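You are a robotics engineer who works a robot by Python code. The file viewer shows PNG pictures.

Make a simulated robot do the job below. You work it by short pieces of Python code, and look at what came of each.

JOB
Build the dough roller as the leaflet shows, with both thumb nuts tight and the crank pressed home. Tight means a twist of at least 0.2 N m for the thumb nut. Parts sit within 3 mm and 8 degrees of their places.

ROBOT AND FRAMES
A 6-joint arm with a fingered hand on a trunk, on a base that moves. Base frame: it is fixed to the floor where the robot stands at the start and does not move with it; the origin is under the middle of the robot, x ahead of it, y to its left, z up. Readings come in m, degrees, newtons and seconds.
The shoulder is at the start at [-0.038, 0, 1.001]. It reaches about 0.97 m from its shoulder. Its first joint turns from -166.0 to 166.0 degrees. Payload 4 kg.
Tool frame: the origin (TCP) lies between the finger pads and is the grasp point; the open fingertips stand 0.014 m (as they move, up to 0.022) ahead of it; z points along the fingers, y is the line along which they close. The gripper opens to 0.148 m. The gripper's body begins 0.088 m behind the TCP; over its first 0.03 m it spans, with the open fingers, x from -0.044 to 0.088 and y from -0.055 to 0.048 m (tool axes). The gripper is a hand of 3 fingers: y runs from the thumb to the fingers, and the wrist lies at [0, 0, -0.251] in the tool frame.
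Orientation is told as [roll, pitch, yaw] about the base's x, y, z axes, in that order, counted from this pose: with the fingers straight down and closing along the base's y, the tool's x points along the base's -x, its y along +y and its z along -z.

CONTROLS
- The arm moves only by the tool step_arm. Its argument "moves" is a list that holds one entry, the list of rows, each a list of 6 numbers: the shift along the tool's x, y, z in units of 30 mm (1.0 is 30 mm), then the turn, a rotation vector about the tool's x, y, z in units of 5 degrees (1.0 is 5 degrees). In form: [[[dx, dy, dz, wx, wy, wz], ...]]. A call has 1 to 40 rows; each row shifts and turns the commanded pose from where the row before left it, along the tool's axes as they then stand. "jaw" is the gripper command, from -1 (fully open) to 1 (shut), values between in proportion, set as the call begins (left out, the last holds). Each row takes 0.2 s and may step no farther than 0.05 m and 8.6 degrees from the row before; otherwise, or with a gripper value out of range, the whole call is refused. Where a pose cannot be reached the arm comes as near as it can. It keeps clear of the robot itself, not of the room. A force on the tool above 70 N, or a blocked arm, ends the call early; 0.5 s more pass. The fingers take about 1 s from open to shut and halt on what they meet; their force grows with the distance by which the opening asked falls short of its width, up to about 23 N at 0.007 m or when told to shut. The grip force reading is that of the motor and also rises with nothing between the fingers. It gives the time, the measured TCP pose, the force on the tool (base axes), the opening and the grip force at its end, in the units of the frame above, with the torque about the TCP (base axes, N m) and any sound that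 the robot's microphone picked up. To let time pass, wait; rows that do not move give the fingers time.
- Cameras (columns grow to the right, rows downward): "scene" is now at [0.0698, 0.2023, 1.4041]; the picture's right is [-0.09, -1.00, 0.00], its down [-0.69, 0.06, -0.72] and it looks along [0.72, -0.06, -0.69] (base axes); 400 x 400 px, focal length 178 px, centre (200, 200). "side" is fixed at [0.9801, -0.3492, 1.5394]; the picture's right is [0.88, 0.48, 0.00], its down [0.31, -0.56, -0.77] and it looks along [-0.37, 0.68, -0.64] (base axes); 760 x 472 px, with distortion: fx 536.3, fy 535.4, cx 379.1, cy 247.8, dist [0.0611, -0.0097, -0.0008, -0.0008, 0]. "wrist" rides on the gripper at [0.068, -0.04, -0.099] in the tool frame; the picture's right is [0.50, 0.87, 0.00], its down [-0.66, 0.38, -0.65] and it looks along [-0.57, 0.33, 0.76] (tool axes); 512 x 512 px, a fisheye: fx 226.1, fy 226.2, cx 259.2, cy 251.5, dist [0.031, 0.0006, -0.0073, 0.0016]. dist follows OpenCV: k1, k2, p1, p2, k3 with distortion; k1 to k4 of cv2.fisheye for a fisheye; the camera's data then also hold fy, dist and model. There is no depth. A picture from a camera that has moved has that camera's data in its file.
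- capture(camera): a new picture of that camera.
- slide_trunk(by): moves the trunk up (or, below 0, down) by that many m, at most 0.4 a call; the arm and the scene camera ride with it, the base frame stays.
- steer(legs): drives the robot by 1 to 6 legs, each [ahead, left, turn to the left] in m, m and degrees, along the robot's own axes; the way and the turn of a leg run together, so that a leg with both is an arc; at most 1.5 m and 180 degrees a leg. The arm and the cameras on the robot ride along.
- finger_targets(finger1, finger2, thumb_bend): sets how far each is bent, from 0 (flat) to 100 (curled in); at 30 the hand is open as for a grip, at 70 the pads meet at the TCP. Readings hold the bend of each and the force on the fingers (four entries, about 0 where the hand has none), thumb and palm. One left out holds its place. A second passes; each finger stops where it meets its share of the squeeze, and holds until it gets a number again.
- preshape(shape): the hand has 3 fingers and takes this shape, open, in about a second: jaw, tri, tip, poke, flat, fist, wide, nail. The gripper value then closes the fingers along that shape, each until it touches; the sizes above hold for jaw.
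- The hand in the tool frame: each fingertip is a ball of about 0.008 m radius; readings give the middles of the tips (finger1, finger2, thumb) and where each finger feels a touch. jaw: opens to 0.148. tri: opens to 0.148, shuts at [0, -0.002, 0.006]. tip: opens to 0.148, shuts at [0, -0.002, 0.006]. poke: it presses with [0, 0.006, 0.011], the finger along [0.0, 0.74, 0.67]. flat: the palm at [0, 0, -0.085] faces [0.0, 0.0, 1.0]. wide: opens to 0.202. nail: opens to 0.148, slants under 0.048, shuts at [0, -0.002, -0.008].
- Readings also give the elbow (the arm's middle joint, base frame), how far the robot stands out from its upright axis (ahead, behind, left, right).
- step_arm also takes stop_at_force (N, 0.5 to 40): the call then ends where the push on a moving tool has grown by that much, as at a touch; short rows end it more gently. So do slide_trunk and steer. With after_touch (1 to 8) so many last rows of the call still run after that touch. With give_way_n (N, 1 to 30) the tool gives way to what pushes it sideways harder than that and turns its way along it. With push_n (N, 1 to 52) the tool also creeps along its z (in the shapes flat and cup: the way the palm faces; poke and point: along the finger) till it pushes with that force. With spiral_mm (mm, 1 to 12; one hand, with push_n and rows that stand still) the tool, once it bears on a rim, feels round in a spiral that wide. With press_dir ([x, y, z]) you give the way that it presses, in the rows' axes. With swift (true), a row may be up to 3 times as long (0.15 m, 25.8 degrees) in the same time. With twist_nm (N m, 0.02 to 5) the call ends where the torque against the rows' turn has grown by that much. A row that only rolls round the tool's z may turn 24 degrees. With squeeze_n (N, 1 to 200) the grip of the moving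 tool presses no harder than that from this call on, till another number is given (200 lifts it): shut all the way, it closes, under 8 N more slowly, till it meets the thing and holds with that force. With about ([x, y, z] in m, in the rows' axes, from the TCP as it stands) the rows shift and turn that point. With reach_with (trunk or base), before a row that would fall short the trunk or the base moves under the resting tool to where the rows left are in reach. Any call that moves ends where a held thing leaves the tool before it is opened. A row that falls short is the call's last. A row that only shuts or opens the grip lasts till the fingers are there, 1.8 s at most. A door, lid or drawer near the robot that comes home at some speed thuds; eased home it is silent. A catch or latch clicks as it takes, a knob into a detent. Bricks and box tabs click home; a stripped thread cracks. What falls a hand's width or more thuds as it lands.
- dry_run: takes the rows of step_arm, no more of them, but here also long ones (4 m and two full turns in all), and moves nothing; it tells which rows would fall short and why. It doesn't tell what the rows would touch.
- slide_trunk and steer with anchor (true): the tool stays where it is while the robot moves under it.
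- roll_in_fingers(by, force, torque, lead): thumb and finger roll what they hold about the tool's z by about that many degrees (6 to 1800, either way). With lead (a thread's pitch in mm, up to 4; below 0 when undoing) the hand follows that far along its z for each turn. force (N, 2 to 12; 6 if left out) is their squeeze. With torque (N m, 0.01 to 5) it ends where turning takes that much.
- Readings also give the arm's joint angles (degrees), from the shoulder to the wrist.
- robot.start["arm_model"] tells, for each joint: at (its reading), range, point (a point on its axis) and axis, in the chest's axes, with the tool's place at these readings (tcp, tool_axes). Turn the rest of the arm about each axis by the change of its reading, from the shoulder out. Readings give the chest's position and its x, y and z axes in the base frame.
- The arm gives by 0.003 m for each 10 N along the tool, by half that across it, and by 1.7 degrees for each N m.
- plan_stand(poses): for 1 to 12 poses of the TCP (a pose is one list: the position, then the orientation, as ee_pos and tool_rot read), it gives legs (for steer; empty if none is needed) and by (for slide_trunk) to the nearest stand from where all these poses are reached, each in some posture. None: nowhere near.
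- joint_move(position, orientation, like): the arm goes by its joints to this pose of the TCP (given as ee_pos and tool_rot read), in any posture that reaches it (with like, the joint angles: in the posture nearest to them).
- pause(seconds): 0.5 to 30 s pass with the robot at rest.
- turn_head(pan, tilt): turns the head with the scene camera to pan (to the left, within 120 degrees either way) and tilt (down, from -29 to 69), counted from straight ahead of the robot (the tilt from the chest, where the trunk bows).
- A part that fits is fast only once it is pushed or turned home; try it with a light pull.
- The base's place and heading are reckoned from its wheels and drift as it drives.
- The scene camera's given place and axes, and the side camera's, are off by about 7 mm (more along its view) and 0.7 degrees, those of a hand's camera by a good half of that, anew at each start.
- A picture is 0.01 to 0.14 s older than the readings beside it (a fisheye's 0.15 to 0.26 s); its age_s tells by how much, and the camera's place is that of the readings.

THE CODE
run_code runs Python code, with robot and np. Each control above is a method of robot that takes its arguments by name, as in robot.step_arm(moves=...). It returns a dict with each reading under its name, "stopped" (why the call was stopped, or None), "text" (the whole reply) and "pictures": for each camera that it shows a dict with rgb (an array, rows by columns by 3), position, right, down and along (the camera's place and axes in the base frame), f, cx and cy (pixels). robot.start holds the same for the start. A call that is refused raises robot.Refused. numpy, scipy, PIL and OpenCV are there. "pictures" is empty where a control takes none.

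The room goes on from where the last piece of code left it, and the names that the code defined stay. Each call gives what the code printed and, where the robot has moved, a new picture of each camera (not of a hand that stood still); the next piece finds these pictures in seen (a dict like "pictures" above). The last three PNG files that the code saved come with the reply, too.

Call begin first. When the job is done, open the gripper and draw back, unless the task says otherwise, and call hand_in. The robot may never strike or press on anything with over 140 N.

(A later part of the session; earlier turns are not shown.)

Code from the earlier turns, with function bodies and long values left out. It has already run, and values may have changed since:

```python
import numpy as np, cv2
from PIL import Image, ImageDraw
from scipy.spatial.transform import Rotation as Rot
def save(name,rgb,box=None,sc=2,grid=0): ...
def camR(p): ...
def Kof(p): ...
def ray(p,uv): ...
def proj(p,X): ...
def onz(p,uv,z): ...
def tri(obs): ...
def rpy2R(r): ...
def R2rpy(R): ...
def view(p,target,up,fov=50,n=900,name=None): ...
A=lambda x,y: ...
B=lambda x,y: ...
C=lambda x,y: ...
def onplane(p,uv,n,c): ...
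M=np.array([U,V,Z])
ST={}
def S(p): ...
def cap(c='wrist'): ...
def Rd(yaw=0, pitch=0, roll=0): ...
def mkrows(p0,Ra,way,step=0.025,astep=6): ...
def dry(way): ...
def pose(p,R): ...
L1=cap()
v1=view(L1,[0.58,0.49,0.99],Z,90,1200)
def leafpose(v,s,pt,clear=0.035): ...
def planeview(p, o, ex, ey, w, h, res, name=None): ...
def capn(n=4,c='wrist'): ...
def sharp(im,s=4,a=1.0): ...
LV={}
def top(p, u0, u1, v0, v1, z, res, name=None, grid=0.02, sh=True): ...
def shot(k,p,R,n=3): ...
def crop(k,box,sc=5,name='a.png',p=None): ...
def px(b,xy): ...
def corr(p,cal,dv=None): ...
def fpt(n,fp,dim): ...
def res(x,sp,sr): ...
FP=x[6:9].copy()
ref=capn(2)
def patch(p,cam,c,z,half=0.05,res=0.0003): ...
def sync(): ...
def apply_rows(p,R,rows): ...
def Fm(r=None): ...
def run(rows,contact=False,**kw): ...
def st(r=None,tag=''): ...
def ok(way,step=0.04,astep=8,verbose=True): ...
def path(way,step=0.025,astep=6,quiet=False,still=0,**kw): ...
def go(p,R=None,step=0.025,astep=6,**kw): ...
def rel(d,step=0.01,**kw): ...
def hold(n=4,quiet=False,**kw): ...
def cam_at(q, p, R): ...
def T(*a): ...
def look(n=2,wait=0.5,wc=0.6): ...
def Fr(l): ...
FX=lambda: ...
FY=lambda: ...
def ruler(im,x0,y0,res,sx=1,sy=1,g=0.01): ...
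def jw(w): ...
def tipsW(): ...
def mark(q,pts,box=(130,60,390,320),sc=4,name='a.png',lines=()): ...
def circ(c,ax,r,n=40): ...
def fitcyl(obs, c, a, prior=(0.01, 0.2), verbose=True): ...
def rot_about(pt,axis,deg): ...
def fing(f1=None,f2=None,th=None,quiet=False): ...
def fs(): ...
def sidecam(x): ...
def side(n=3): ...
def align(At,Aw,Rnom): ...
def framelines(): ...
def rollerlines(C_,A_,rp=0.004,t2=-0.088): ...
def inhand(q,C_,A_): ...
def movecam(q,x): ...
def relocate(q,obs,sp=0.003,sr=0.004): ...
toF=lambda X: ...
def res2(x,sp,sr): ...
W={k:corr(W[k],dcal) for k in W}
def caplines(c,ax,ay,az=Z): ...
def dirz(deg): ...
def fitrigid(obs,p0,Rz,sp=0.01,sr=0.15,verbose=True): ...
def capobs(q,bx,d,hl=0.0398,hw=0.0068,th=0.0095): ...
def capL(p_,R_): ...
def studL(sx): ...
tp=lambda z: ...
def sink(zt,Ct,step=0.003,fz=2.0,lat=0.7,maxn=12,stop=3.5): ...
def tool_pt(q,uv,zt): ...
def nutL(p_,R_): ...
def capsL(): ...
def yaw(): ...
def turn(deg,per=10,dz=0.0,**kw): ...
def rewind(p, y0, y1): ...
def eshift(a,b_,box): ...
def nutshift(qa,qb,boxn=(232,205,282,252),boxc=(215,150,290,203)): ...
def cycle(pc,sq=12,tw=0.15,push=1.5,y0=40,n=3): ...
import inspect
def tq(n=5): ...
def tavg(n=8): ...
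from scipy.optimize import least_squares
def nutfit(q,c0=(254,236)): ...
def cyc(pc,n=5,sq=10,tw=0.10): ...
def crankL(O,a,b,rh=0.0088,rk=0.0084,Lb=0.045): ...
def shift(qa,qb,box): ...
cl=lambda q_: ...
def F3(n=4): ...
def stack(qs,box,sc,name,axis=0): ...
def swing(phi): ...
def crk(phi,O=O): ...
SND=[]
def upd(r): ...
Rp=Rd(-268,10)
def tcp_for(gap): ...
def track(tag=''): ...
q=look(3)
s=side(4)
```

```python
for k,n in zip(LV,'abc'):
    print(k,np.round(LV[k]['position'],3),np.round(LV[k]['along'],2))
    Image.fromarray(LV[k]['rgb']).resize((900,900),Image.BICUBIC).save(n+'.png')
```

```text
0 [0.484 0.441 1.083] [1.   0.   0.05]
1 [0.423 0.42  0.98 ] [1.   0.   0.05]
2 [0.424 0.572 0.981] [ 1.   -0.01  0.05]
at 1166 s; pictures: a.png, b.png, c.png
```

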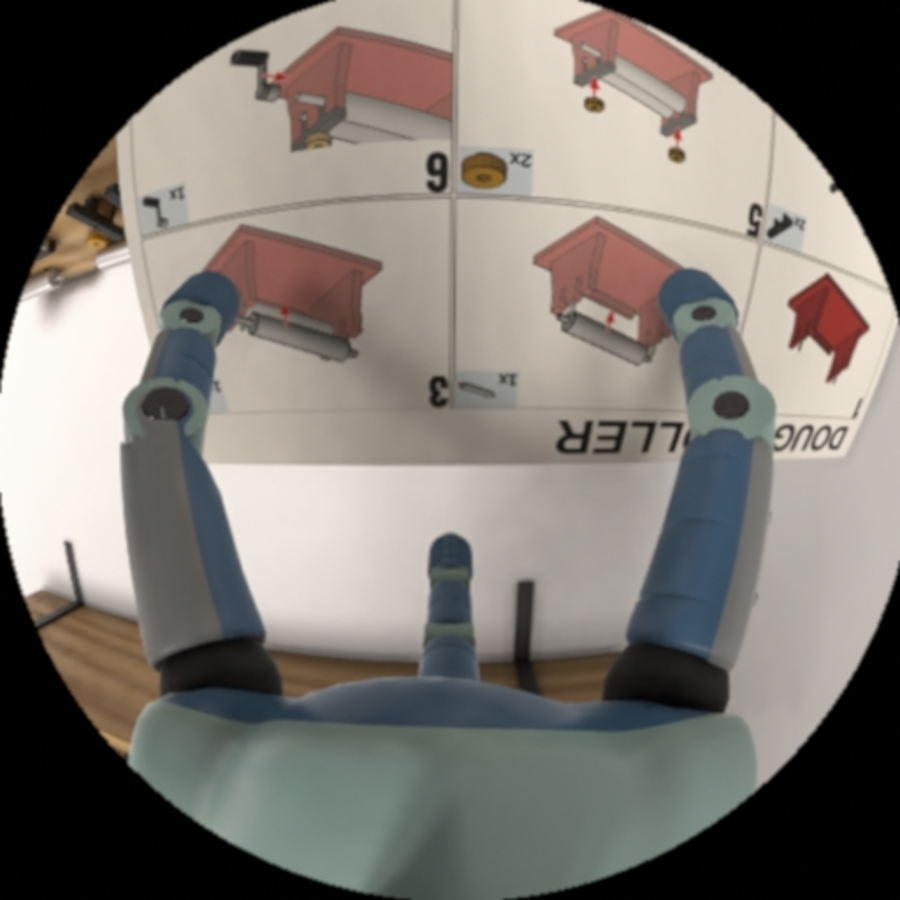

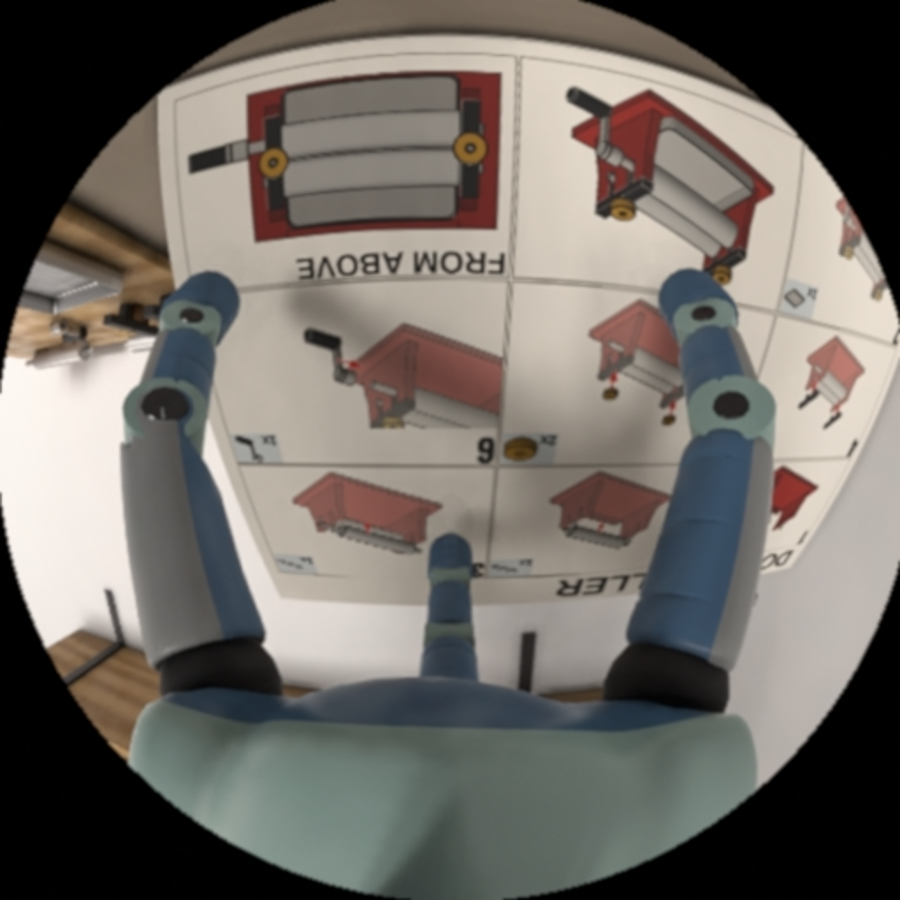

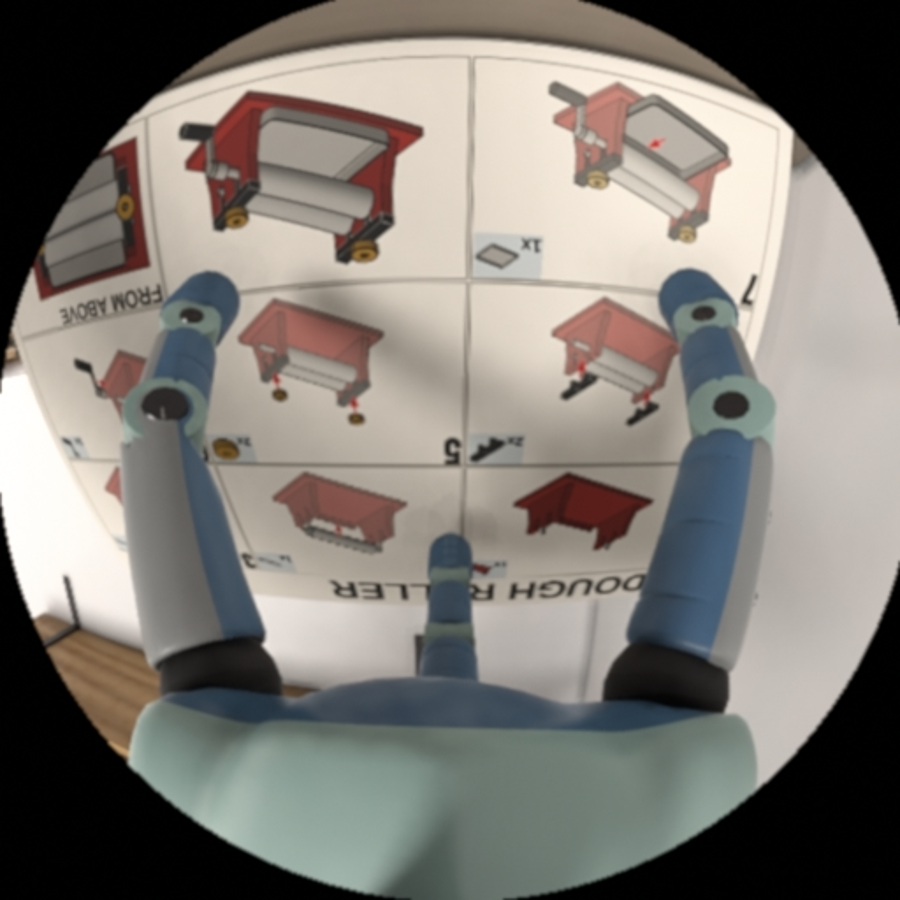

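```python
lv=LV[1]
cs_=np.array([(247,95),(502,73),(497,229),(255,242)],float); cs_=(cs_+.5)*512/900-.5
D=ray(lv,cs_)@camR(lv); xy=D[:,:2]/D[:,2:]
loc=np.array([(0.099,-0.064),(-0.099,-0.064),(-0.099,0.064),(0.099,0.064)])
H=cv2.getPerspectiveTransform(loc.astype(np.float32),xy.astype(np.float32))
res=0.0002
X,Y=np.meshgrid(np.arange(-0.11,0.175,res),np.arange(0.075,-0.075,-res))
P=np.stack([X,Y,np.ones_like(X)],-1)@H.T; P=P/P[...,2:]
m=proj(lv,lv['position']+P.reshape(-1,3)@camR(lv).T).reshape(X.shape+(2,)).astype(np.float32)
im=sharp(cv2.remap(lv['rgb'],m[...,0],m[...,1],cv2.INTER_CUBIC),6,1.0)
I=Image.fromarray(im); d=ImageDraw.Draw(I)
for x in (-0.078,0.078,0.0845,0.0985,0.115,0.121,0.158):
    xx=(x+0.11)/res; d.line([(xx,330),(xx,395)],fill=(0,255,255)); d.line([(xx,520),(xx,560)],fill=(0,255,255))
for y in np.arange(-0.06,0.061,0.01):
    yy=(0.075-y)/res; d.line([(0,yy),(25,yy)],fill=(0,200,0)); d.text((27,yy-5),'%.0f'%(y*1000),fill=(0,120,0))
for x in np.arange(-0.1,0.171,0.01):
    xx=(x+0.11)/res; d.line([(xx,0),(xx,20)],fill=(0,200,0)); d.text((xx-8,22),'%.0f'%(x*1000),fill=(0,120,0))
I.save('a.png')
```

```text
at 1166 s; pictures: a.png
```

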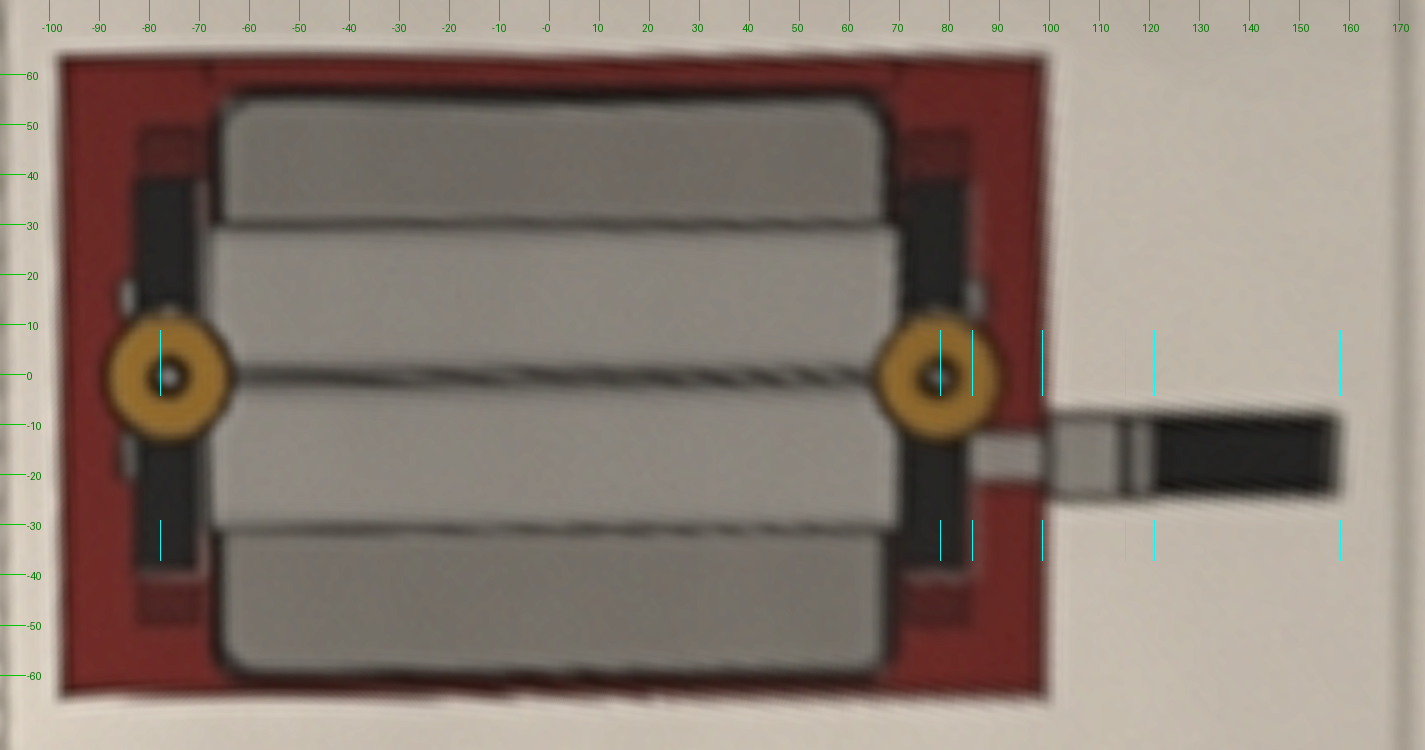

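```python
hold(4,jaw=-1,quiet=True)
path([(np.array([0.70,-0.2,1.02]),Rd(-160)),(np.array([0.63,0.02,0.98]),Rd(-90)),(np.array([0.61,0.085,0.95]),Rd(-30))])
q=look(3); W['t1']=q
top(q,0.51,0.70,0.0,0.18,0.873,0.0002,'a.png',grid=0.01)
path([(np.array([0.60,0.07,0.95]),Rd(50))])
q=look(3); W['t2']=q
top(q,0.51,0.70,0.0,0.18,0.873,0.0002,'b.png',grid=0.01)
s=side(4); W['t2s']=s
```

```text
 c [0.6098 0.0852 0.95  ] p-c [-0.9  0.9 -0.1] ypr [-29.9   0.1  -0.2] F [-0.3  0.  -0.8] T [-0.02  0.01  0.03] w 0.1465 gf 0.0 
 c [0.5999 0.0699 0.9499] p-c [-0.5 -0.6 -0.3] ypr [49.7 -0.3 -0.1] F [-1.2 -0.5  0.8] T [ 0.02  0.01 -0.01] w 0.1465 gf 0.1
at 1179 s; pictures: scene, wrist, side, a.png, b.png
```

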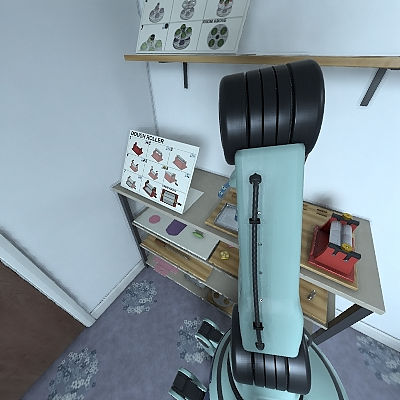

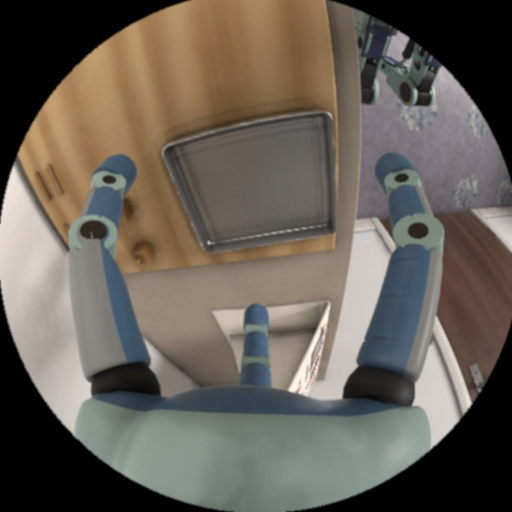

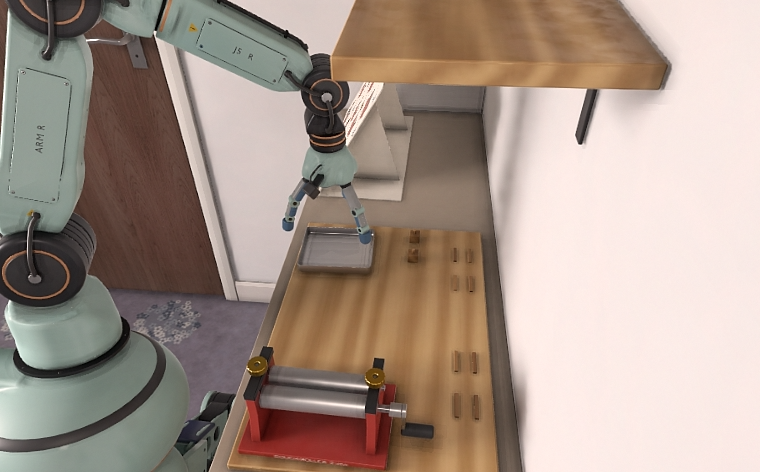

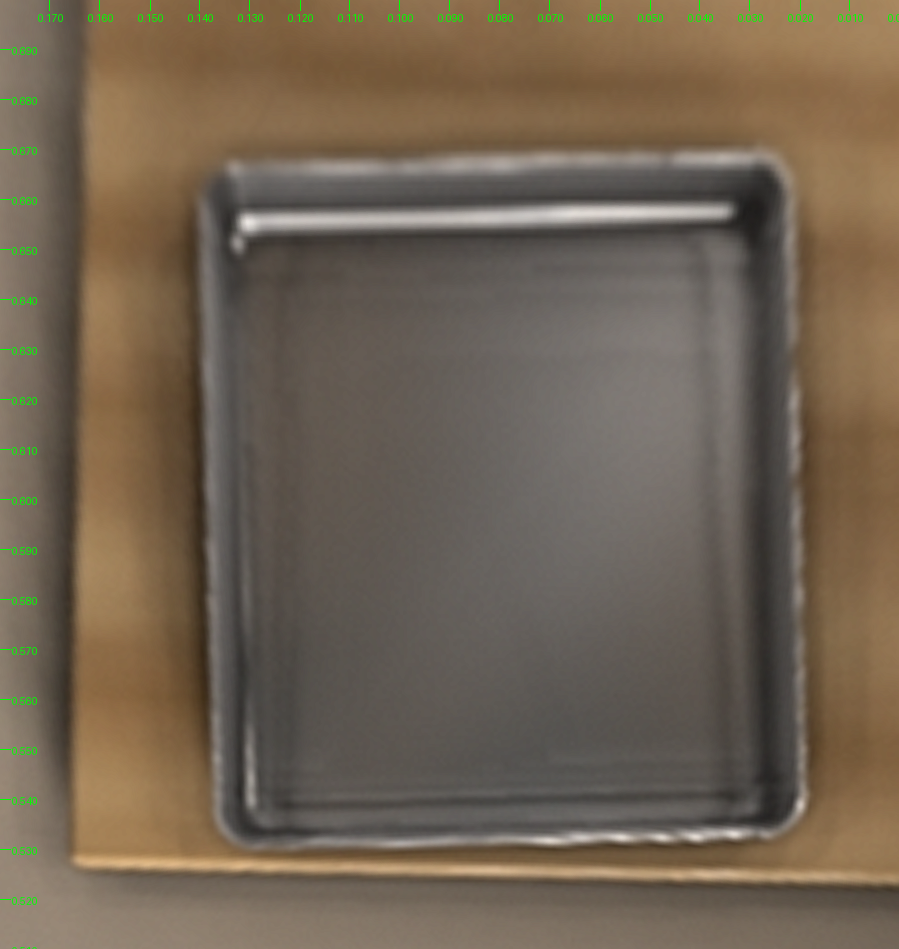

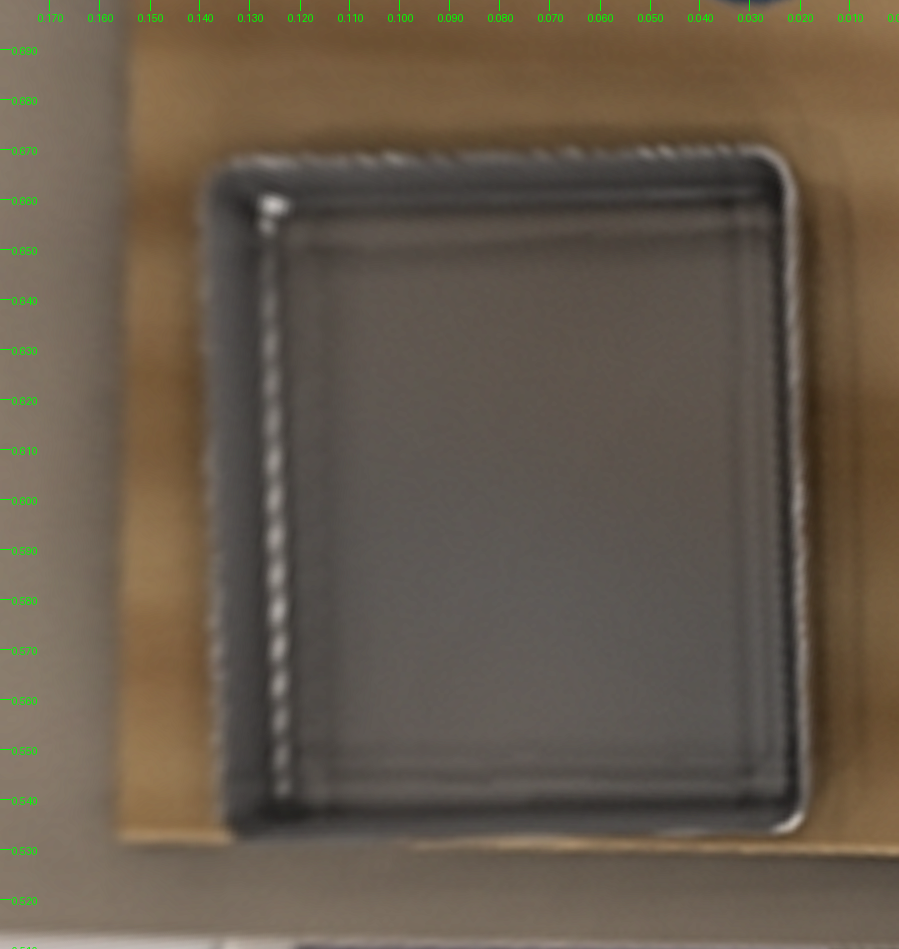

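```python
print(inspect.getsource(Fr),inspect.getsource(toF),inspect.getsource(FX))
sa,sb=W['sideN'],W['t2s']
pts={'nutN':[-0.078,0,0.9675],'nutF':[0.078,0,0.9675],'capNf':[-0.078,-0.04,0.950],'capFf':[0.078,-0.04,0.950],'footN':[-0.078,-0.05,0.868],'footF':[0.078,-0.05,0.868],'plF':[0.099,-0.064,0.86]}
A=[];B=[]
for k,l in pts.items():
    X=Fr(l); c=proj(sa,X); h=8 if 'nut' not in k else 9
    if k=='plF': c=c+[-3,-3]; h=5
    box=(int(c[0]-h),int(c[1]-h),int(c[0]+h),int(c[1]+h))
    g=lambda q_,b:cv2.resize(q_['rgb'][b[1]:b[3],b[0]:b[2]].astype(np.float32),None,fx=8,fy=8,interpolation=cv2.INTER_CUBIC)
    big=(box[0]-10,box[1]-3,box[2]+2,min(472,box[3]+3))
    m=cv2.matchTemplate(g(sb,big),g(sa,box),cv2.TM_CCOEFF_NORMED); j=np.unravel_index(m.argmax(),m.shape); d=np.array([j[1]/8-10,j[0]/8-3])
    Xb=onz(sb,proj(sa,X)+d,X[2]); A.append(X[:2]); B.append(Xb[:2]); print(k,d,round(float(m.max()),2),np.round((Xb-X)*1000,1))
A=np.array(A);B=np.array(B)
def res(x):
    c,s_=np.cos(x[2]),np.sin(x[2]); return ((A-FP[:2])@np.array([[c,s_],[-s_,c]])+FP[:2]+x[:2]-B).ravel()*1000
f=least_squares(res,[0,0,0],loss='soft_l1',f_scale=0.4); print(f.x[:2]*1000,np.degrees(f.x[2]),np.round(f.fun,1))
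```

```text
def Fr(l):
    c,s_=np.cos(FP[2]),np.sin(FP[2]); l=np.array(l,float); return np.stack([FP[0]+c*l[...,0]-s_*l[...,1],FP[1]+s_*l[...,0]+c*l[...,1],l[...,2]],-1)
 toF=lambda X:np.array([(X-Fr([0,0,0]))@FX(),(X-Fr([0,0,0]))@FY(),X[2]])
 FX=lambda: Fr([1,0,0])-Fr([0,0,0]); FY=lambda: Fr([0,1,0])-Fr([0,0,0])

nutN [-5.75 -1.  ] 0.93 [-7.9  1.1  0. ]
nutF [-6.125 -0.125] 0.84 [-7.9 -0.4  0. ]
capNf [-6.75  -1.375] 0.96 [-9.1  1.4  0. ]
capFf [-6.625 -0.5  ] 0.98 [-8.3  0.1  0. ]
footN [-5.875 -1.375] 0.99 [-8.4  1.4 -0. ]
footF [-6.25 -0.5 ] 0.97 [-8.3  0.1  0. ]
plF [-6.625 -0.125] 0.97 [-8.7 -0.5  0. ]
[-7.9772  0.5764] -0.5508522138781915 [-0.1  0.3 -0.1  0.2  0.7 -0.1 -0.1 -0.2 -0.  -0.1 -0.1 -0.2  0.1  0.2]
at 1179 s; pictures: none, as the robot has not moved
```

```python
FP0=np.array(FP).copy(); FP=np.array(FP0)+np.array([f.x[0],f.x[1],f.x[2]]); print(FP,np.degrees(FP[2]))
def trayL(C,R,hx=0.069,hy=0.0595,h=0.020):
    # C: centre of the underside, R: columns x,y,z
    out=[]
    for z,d in ((h,0.0),(0.0,0.002)):
        P=[]
        for (sx,sy,a0) in ((1,1,0),(-1,1,90),(-1,-1,180),(1,-1,270)):
            for a in np.radians(np.linspace(a0,a0+90,6)):
                P.append([sx*(hx-d-0.008)+0.008*np.cos(a),sy*(hy-d-0.008)+0.008*np.sin(a),z])
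        P.append(P[0]); P=np.array(P); Q=[]
        for a,b in zip(P[:-1],P[1:]): Q+=list(np.linspace(a,b,10 if np.linalg.norm(a-b)>0.02 else 2))
        out.append(np.array(C)+np.array(Q)@np.array(R).T)
    return out
TC=np.array([0.6005,0.0795,0.853]); TR=Rot.from_euler('z',1.3,degrees=True).as_matrix()
upd(robot.preshape(shape='jaw')); hold(5,jaw=jw(0.024),quiet=True)
pt=np.array([0.6018,0.0240,0.90]); Rt_=Rd(1.3)
path([(np.array([0.6018,0.03,0.93]),Rt_),(pt,Rt_)])
q=look(3); W['t3']=q; mark(q,[],(110,60,430,380),3,'a.png',lines=trayL(TC,TR))
go(np.r_[pt[:2],0.876],Rt_,step=0.005,stop_at_force=3); tq(2)
for z in (0.874,0.8725,0.8712,0.870,0.869,0.868):
    go(np.r_[pt[:2],z],Rt_,quiet=True,contact=True); print(z,ST['p']); tq(3)
    if ST['r'].get('touch') and any(t for t in ST['r']['touch']): break
fs()
q=look(3); W['t4']=q; mark(q,[],(110,60,430,380),3,'b.png',lines=trayL(TC,TR))
```

```text
[ 0.6285 -0.2872 -0.046 ] -2.637263175223412
 c [0.6018 0.0241 0.8999] p-c [ 0.2  0.6 -0.9] ypr [ 1.4 -0.1  0.2] F [-1.1 -0.6 -0.1] T [-0.01  0.03 -0.03] w 0.024 gf 0.1 
 c [0.6019 0.0242 0.8761] p-c [0.5 1.2 0.4] ypr [ 1.4 -0.1  0.2] F [ 0.4 -0.7  1.5] T [ 0.01 -0.01 -0.01] w 0.024 gf 0.1 
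   Tz -0.010 F [-0.3 -0.2  0.5] ff [0.1, 0.0, 0.0, 0.1, 0.1, 0.1] touch None yaw 1.4
0.874 [0.6012 0.0249 0.8748]
   Tz 0.020 F [0.1 0.1 0. ] ff [0.0, 0.0, 0.1, 0.0, 0.0, 0.0] touch None yaw 1.4
0.8725 [0.6017 0.0244 0.8721]
   Tz 0.000 F [0.2 0.  0.1] ff [0.2, 0.0, 0.0, 0.1, 0.1, 0.1] touch None yaw 1.4
0.8712 [0.6018 0.0239 0.8718]
   Tz -0.020 F [-1.4  1.1  5.6] ff [5.7, 0.0, 0.0, 0.0, 0.0, 0.0] touch [[0.0155, 0.0093, 0.0148], None, None] yaw 1.2
   bend [64.0, 64.0, 63.0] ff [5.7, 0.0, 0.0, 0.0, 0.0, 0.0] tips [[17.8, 9.8, 6.0], [-16.6, 9.2, 6.3], [-0.1, -20.0, 6.2]] F [-1.4  1.1  5.6]
at 1193 s; pictures: scene, wrist, side, a.png, b.png
```

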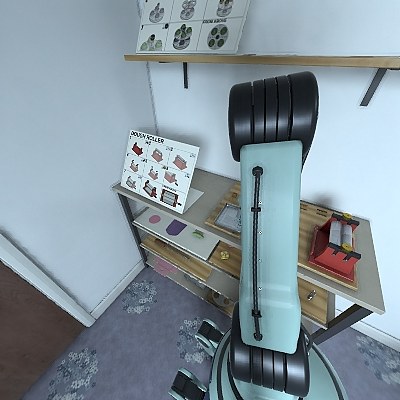

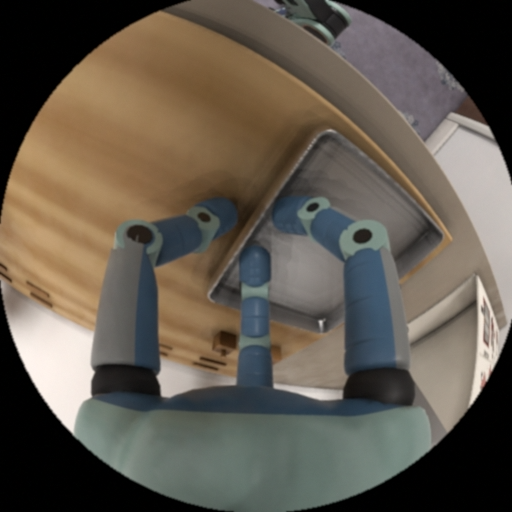

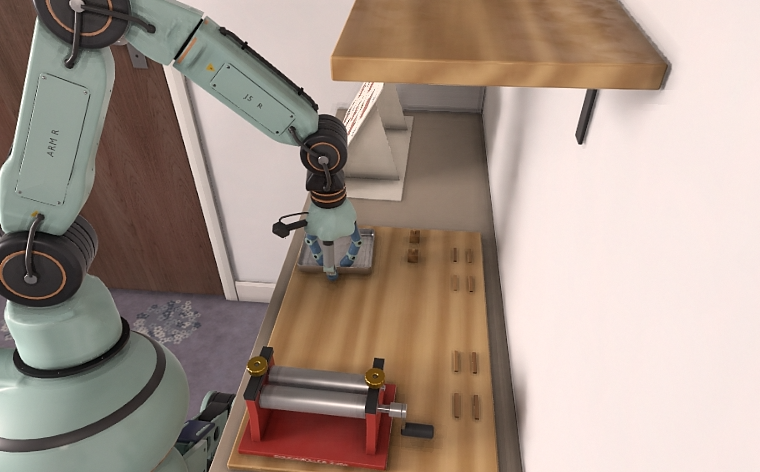

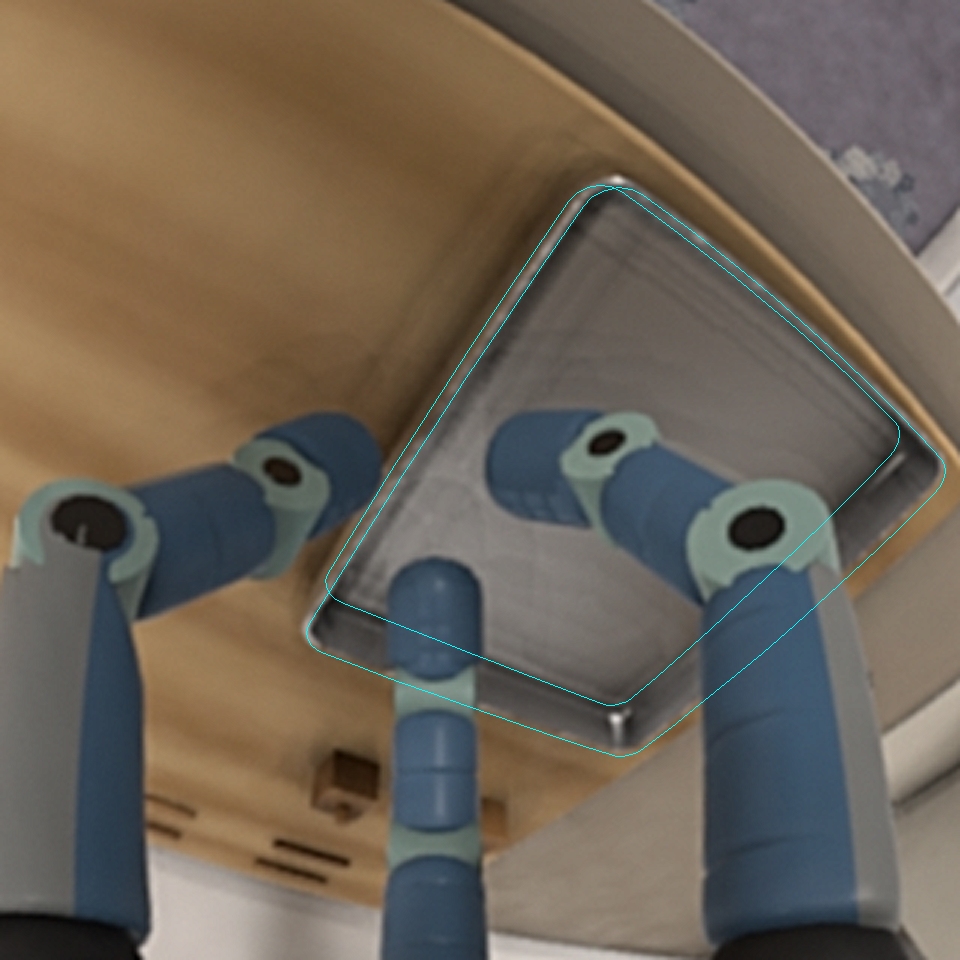

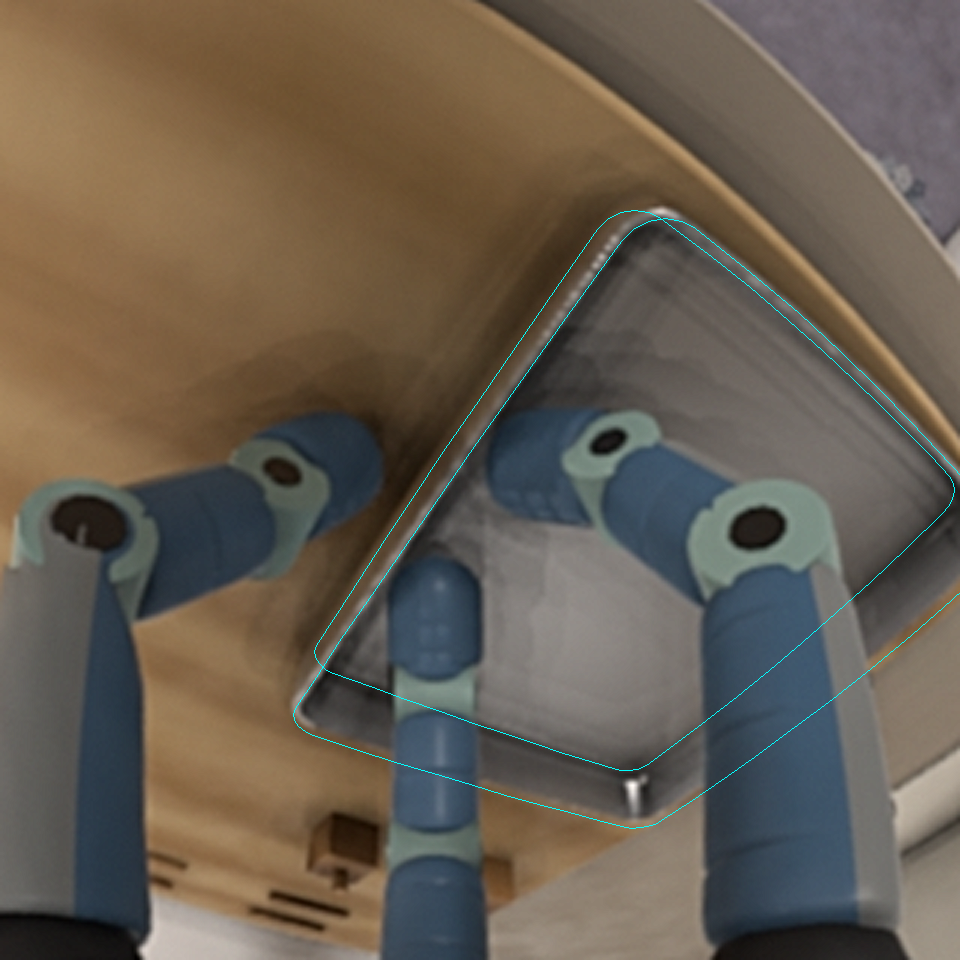

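```python
go(np.r_[pt[:2],0.8726],Rt_,quiet=True,contact=True)
for w in (0.016,0.011):
    hold(4,jaw=jw(w),quiet=True,squeeze_n=5); fs(); print(ST['r'].get('touch'))
hold(5,jaw=jw(0.006),quiet=True,squeeze_n=5); fs(); print(ST['r'].get('touch'))
q=look(2); W['t5']=q; mark(q,[],(150,120,370,340),4,'b.png',lines=trayL(TC,TR))
```

```text
bend [66.0, 66.0, 66.0] ff [0.3, 0.2, 0.0, 0.0, 0.1, 0.0] tips [[12.6, 7.8, 5.7], [-13.4, 7.7, 4.9], [-0.7, -15.7, 5.9]] F [-0.   0.2  0.4]
[[0.0132, 0.0061, 0.0151], None, None]
   bend [70.0, 70.0, 67.0] ff [1.3, 1.5, 0.0, 0.1, 2.5, 0.1] tips [[7.6, 5.6, 4.3], [-7.9, 5.3, 3.4], [0.5, -10.5, 4.8]] F [-0.1 -0.1  0.2]
[[0.0072, -0.0008, 0.0031], [-0.0065, -0.0012, 0.0039], [0.0, -0.0051, 0.0053]]
   bend [70.0, 70.0, 67.0] ff [2.3, 2.4, 0.1, 0.0, 3.6, 0.0] tips [[8.4, 4.1, 4.0], [-7.2, 3.8, 3.2], [0.5, -10.5, 4.8]] F [-0.1  0.2  0.8]
[[0.0069, -0.0014, 0.0045], [-0.0063, -0.0015, 0.0035], [0.0, -0.0049, 0.0052]]
at 1198 s; pictures: scene, wrist, side, b.png
```

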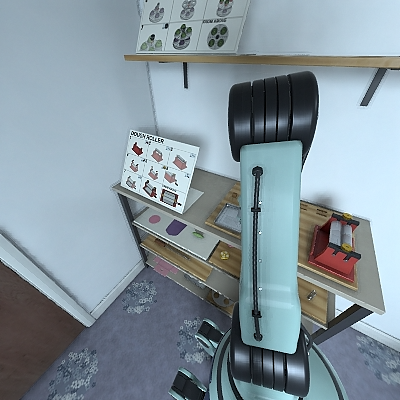

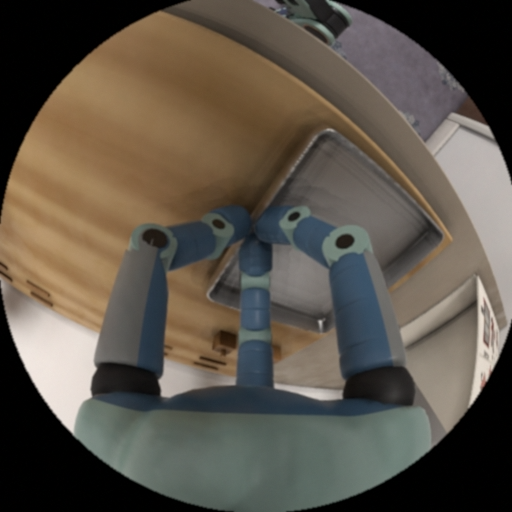

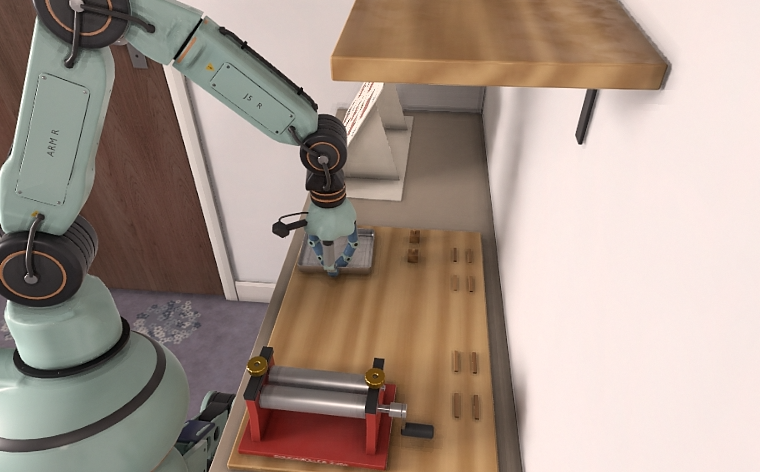

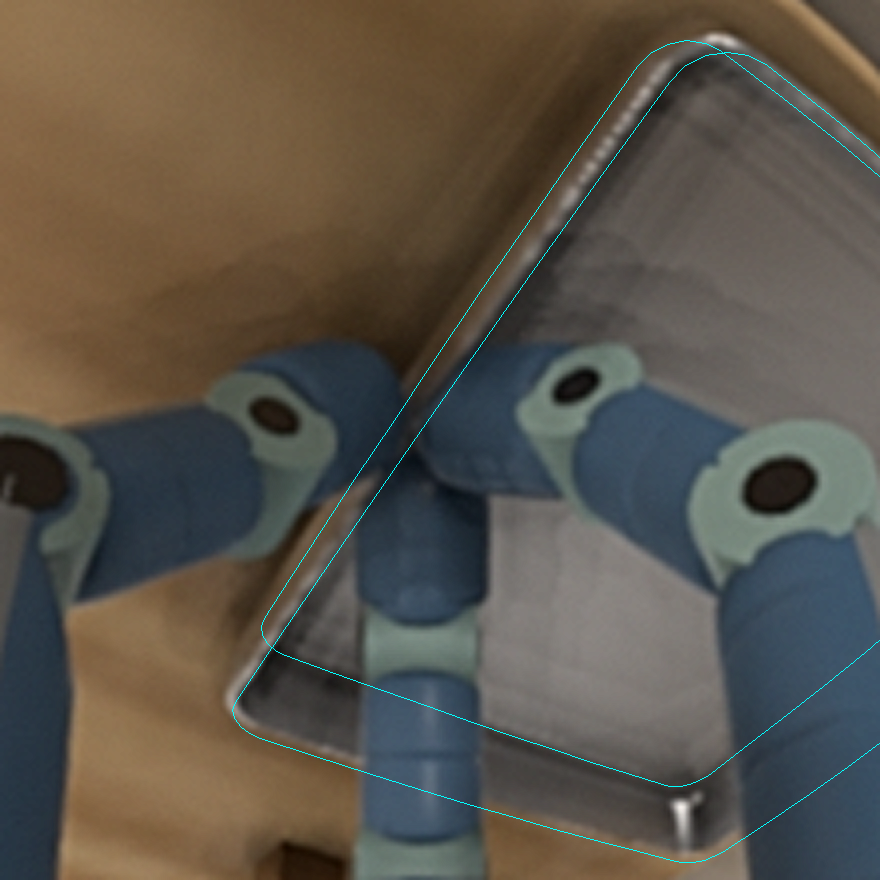

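```python
hold(5,jaw=jw(0.013),quiet=True); fs()
for z in (0.8714,0.8704,0.8694):
    go(np.r_[pt[:2],z],Rt_,quiet=True,contact=True); tq(3)
    if Fm()[2]>3: break
hold(6,jaw=1,quiet=True,squeeze_n=12); fs(); hold(5,quiet=True,squeeze_n=22); fs(); print(ST['r'].get('touch'),ST['r']['gripper_force'])
pg0=ST['cp'].copy()
rel([0,0,0.006],step=0.002,contact=True); tq(5); print(np.round(M@np.array(ST['r']['ft_torque']),3))
q=look(3); W['t6']=q; mark(q,[],(110,60,470,380),3,'a.png',lines=trayL(TC+[0,0,0.005],TR))
s=side(4); mark(s,[],(285,210,395,290),9,'b.png',lines=trayL(TC+[0,0,0.005],TR))
```

```text
bend [70.0, 70.0, 66.0] ff [0.2, 0.4, 0.0, 0.0, 0.2, 0.0] tips [[8.6, 4.8, 3.6], [-8.2, 5.1, 4.1], [0.4, -13.0, 5.4]] F [0.2 0.2 0.7]
   Tz -0.010 F [0.  0.1 0.3] ff [0.2, 0.3, 0.0, 0.1, 0.2, 0.1] touch None yaw 1.2
   Tz -0.030 F [0.5 0.4 1.9] ff [0.5, 1.8, 0.1, 0.0, 0.2, 0.1] touch [[0.0093, -0.0011, 0.0087], [-0.007, 0.0026, 0.0117], None] yaw 1.2
   Tz 0.040 F [0.4 0.6 3.2] ff [0.1, 3.1, 0.1, 0.0, 0.3, 0.0] touch [None, [-0.006, 0.0043, 0.012], None] yaw 1.3
   bend [71.0, 71.0, 67.0] ff [0.1, 0.1, 0.0, 0.1, 9.3, 0.0] tips [[4.5, 2.7, 3.8], [-6.3, 3.4, 3.7], [-0.1, -10.7, 5.1]] F [-1.1  1.   5.6]
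   bend [72.0, 71.0, 67.0] ff [0.1, 0.0, 0.0, 0.0, 17.9, 0.0] tips [[4.3, 3.5, 3.5], [-6.3, 3.4, 3.7], [0.0, -9.9, 5.1]] F [-1.2  0.5  4.2]
[None, None, [0.0006, -0.006, 0.0051]] 21.9
 c [0.6018 0.024  0.8754] p-c [-1.1  0.5  0.4] ypr [ 1.3 -0.2 -0.1] F [-0.3  0.3 -0.3] T [-0.05  0.01  0.01] w 0.0071 gf 22.3 
    {'touch': [None, None, [0.0001, -0.0065, 0.005]]}
   Tz -0.010 F [ 0.   0.1 -0.7] ff [0.1, 0.0, 0.0, 0.0, 17.9, 0.0] touch [None, None, [-0.0001, -0.0061, 0.0057]] yaw 1.3
[-0.076  0.    -0.01 ]
at 1208 s; pictures: scene, wrist, side, a.png, b.png
```

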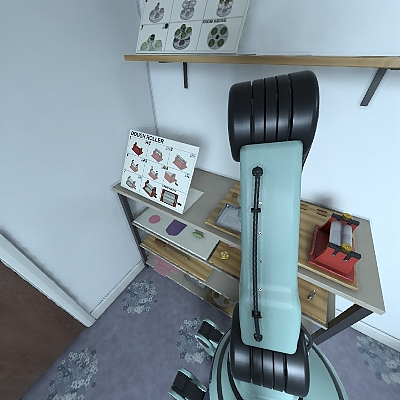

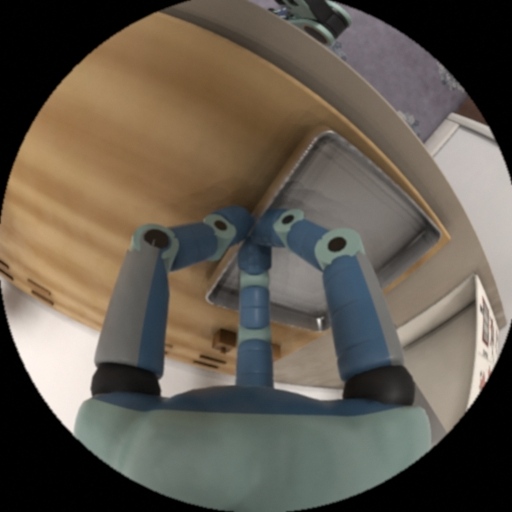

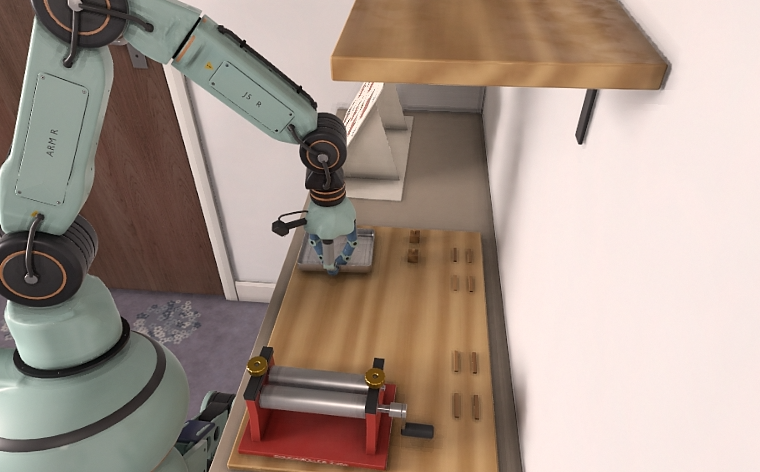

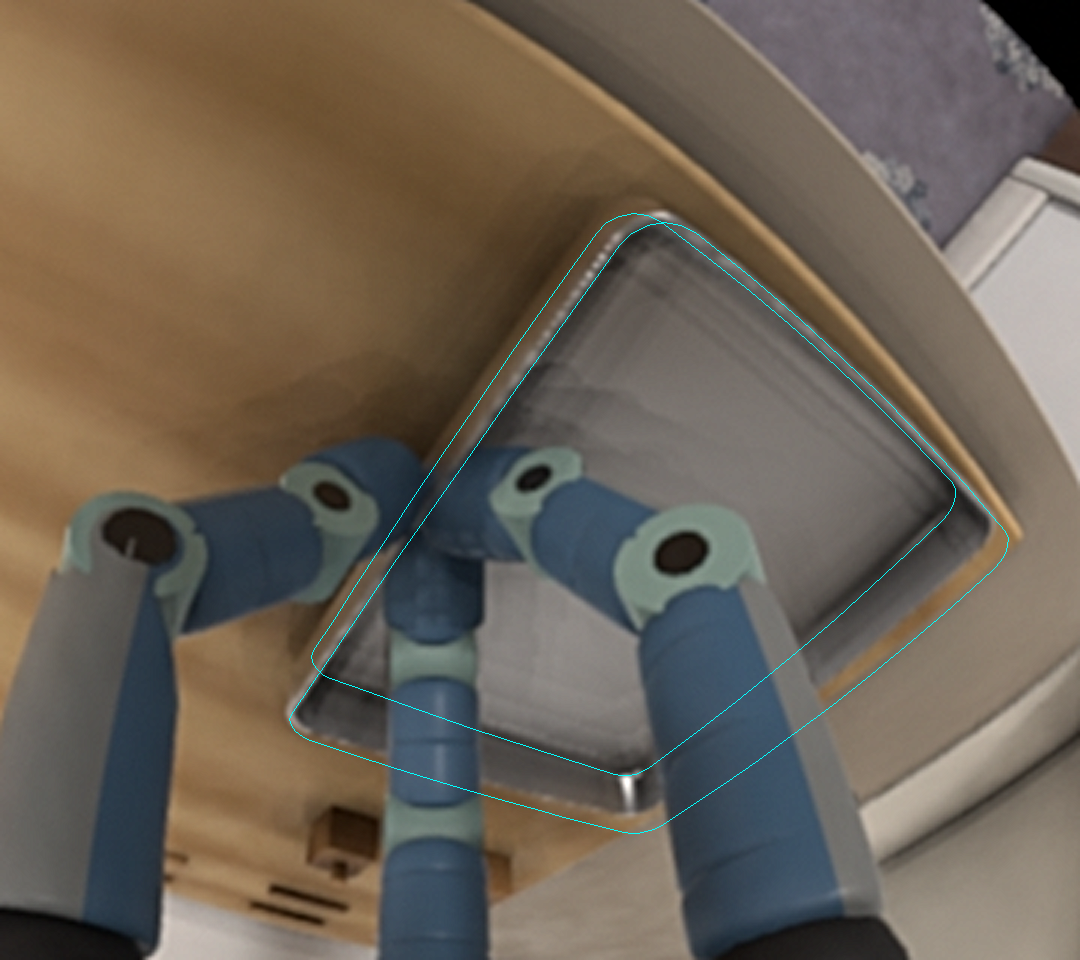

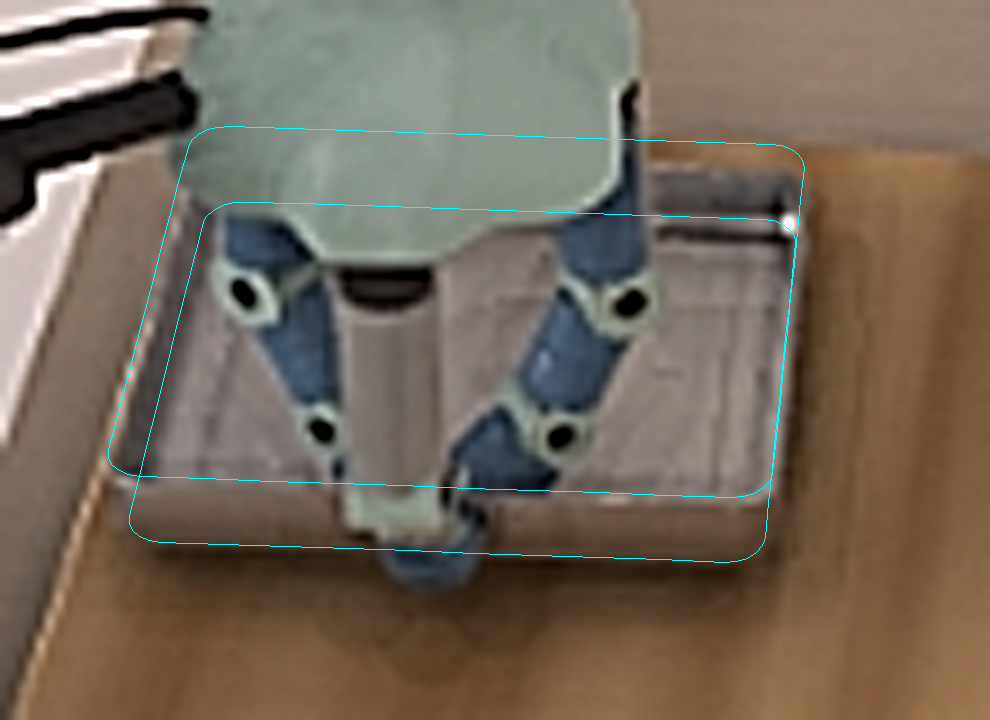

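```python
go(pg0+[0,0,0.020],Rd(1.3,0,6),step=0.002,astep=1,contact=True); tq(5); print(np.round(M@np.array(ST['r']['ft_torque']),3))
q=look(3); W['t7']=q; s=side(4); W['t7s']=s
mark(q,[],(110,60,470,380),3,'a.png',lines=trayL(TC+[0,0,0.019],TR))
mark(s,[],(285,205,395,285),9,'b.png',lines=trayL(TC+[0,0,0.019],TR))
```

```text
c [0.6018 0.024  0.8894] p-c [-1.6 -0.1  1.1] ypr [ 1.3 -0.2  6. ] F [-0.5 -0.6 -1.4] T [-0.07 -0.01  0.01] w 0.0071 gf 21.9 
    {'touch': [None, None, [-0.0002, -0.0046, 0.0052]]}
   Tz -0.010 F [-0.2 -0.  -1. ] ff [0.0, 0.0, 0.0, 0.0, 19.3, 0.0] touch [None, None, [-0.0003, -0.0051, 0.0048]] yaw 1.3
[-0.046  0.02  -0.01 ]
at 1212 s; pictures: scene, wrist, side, a.png, b.png
```

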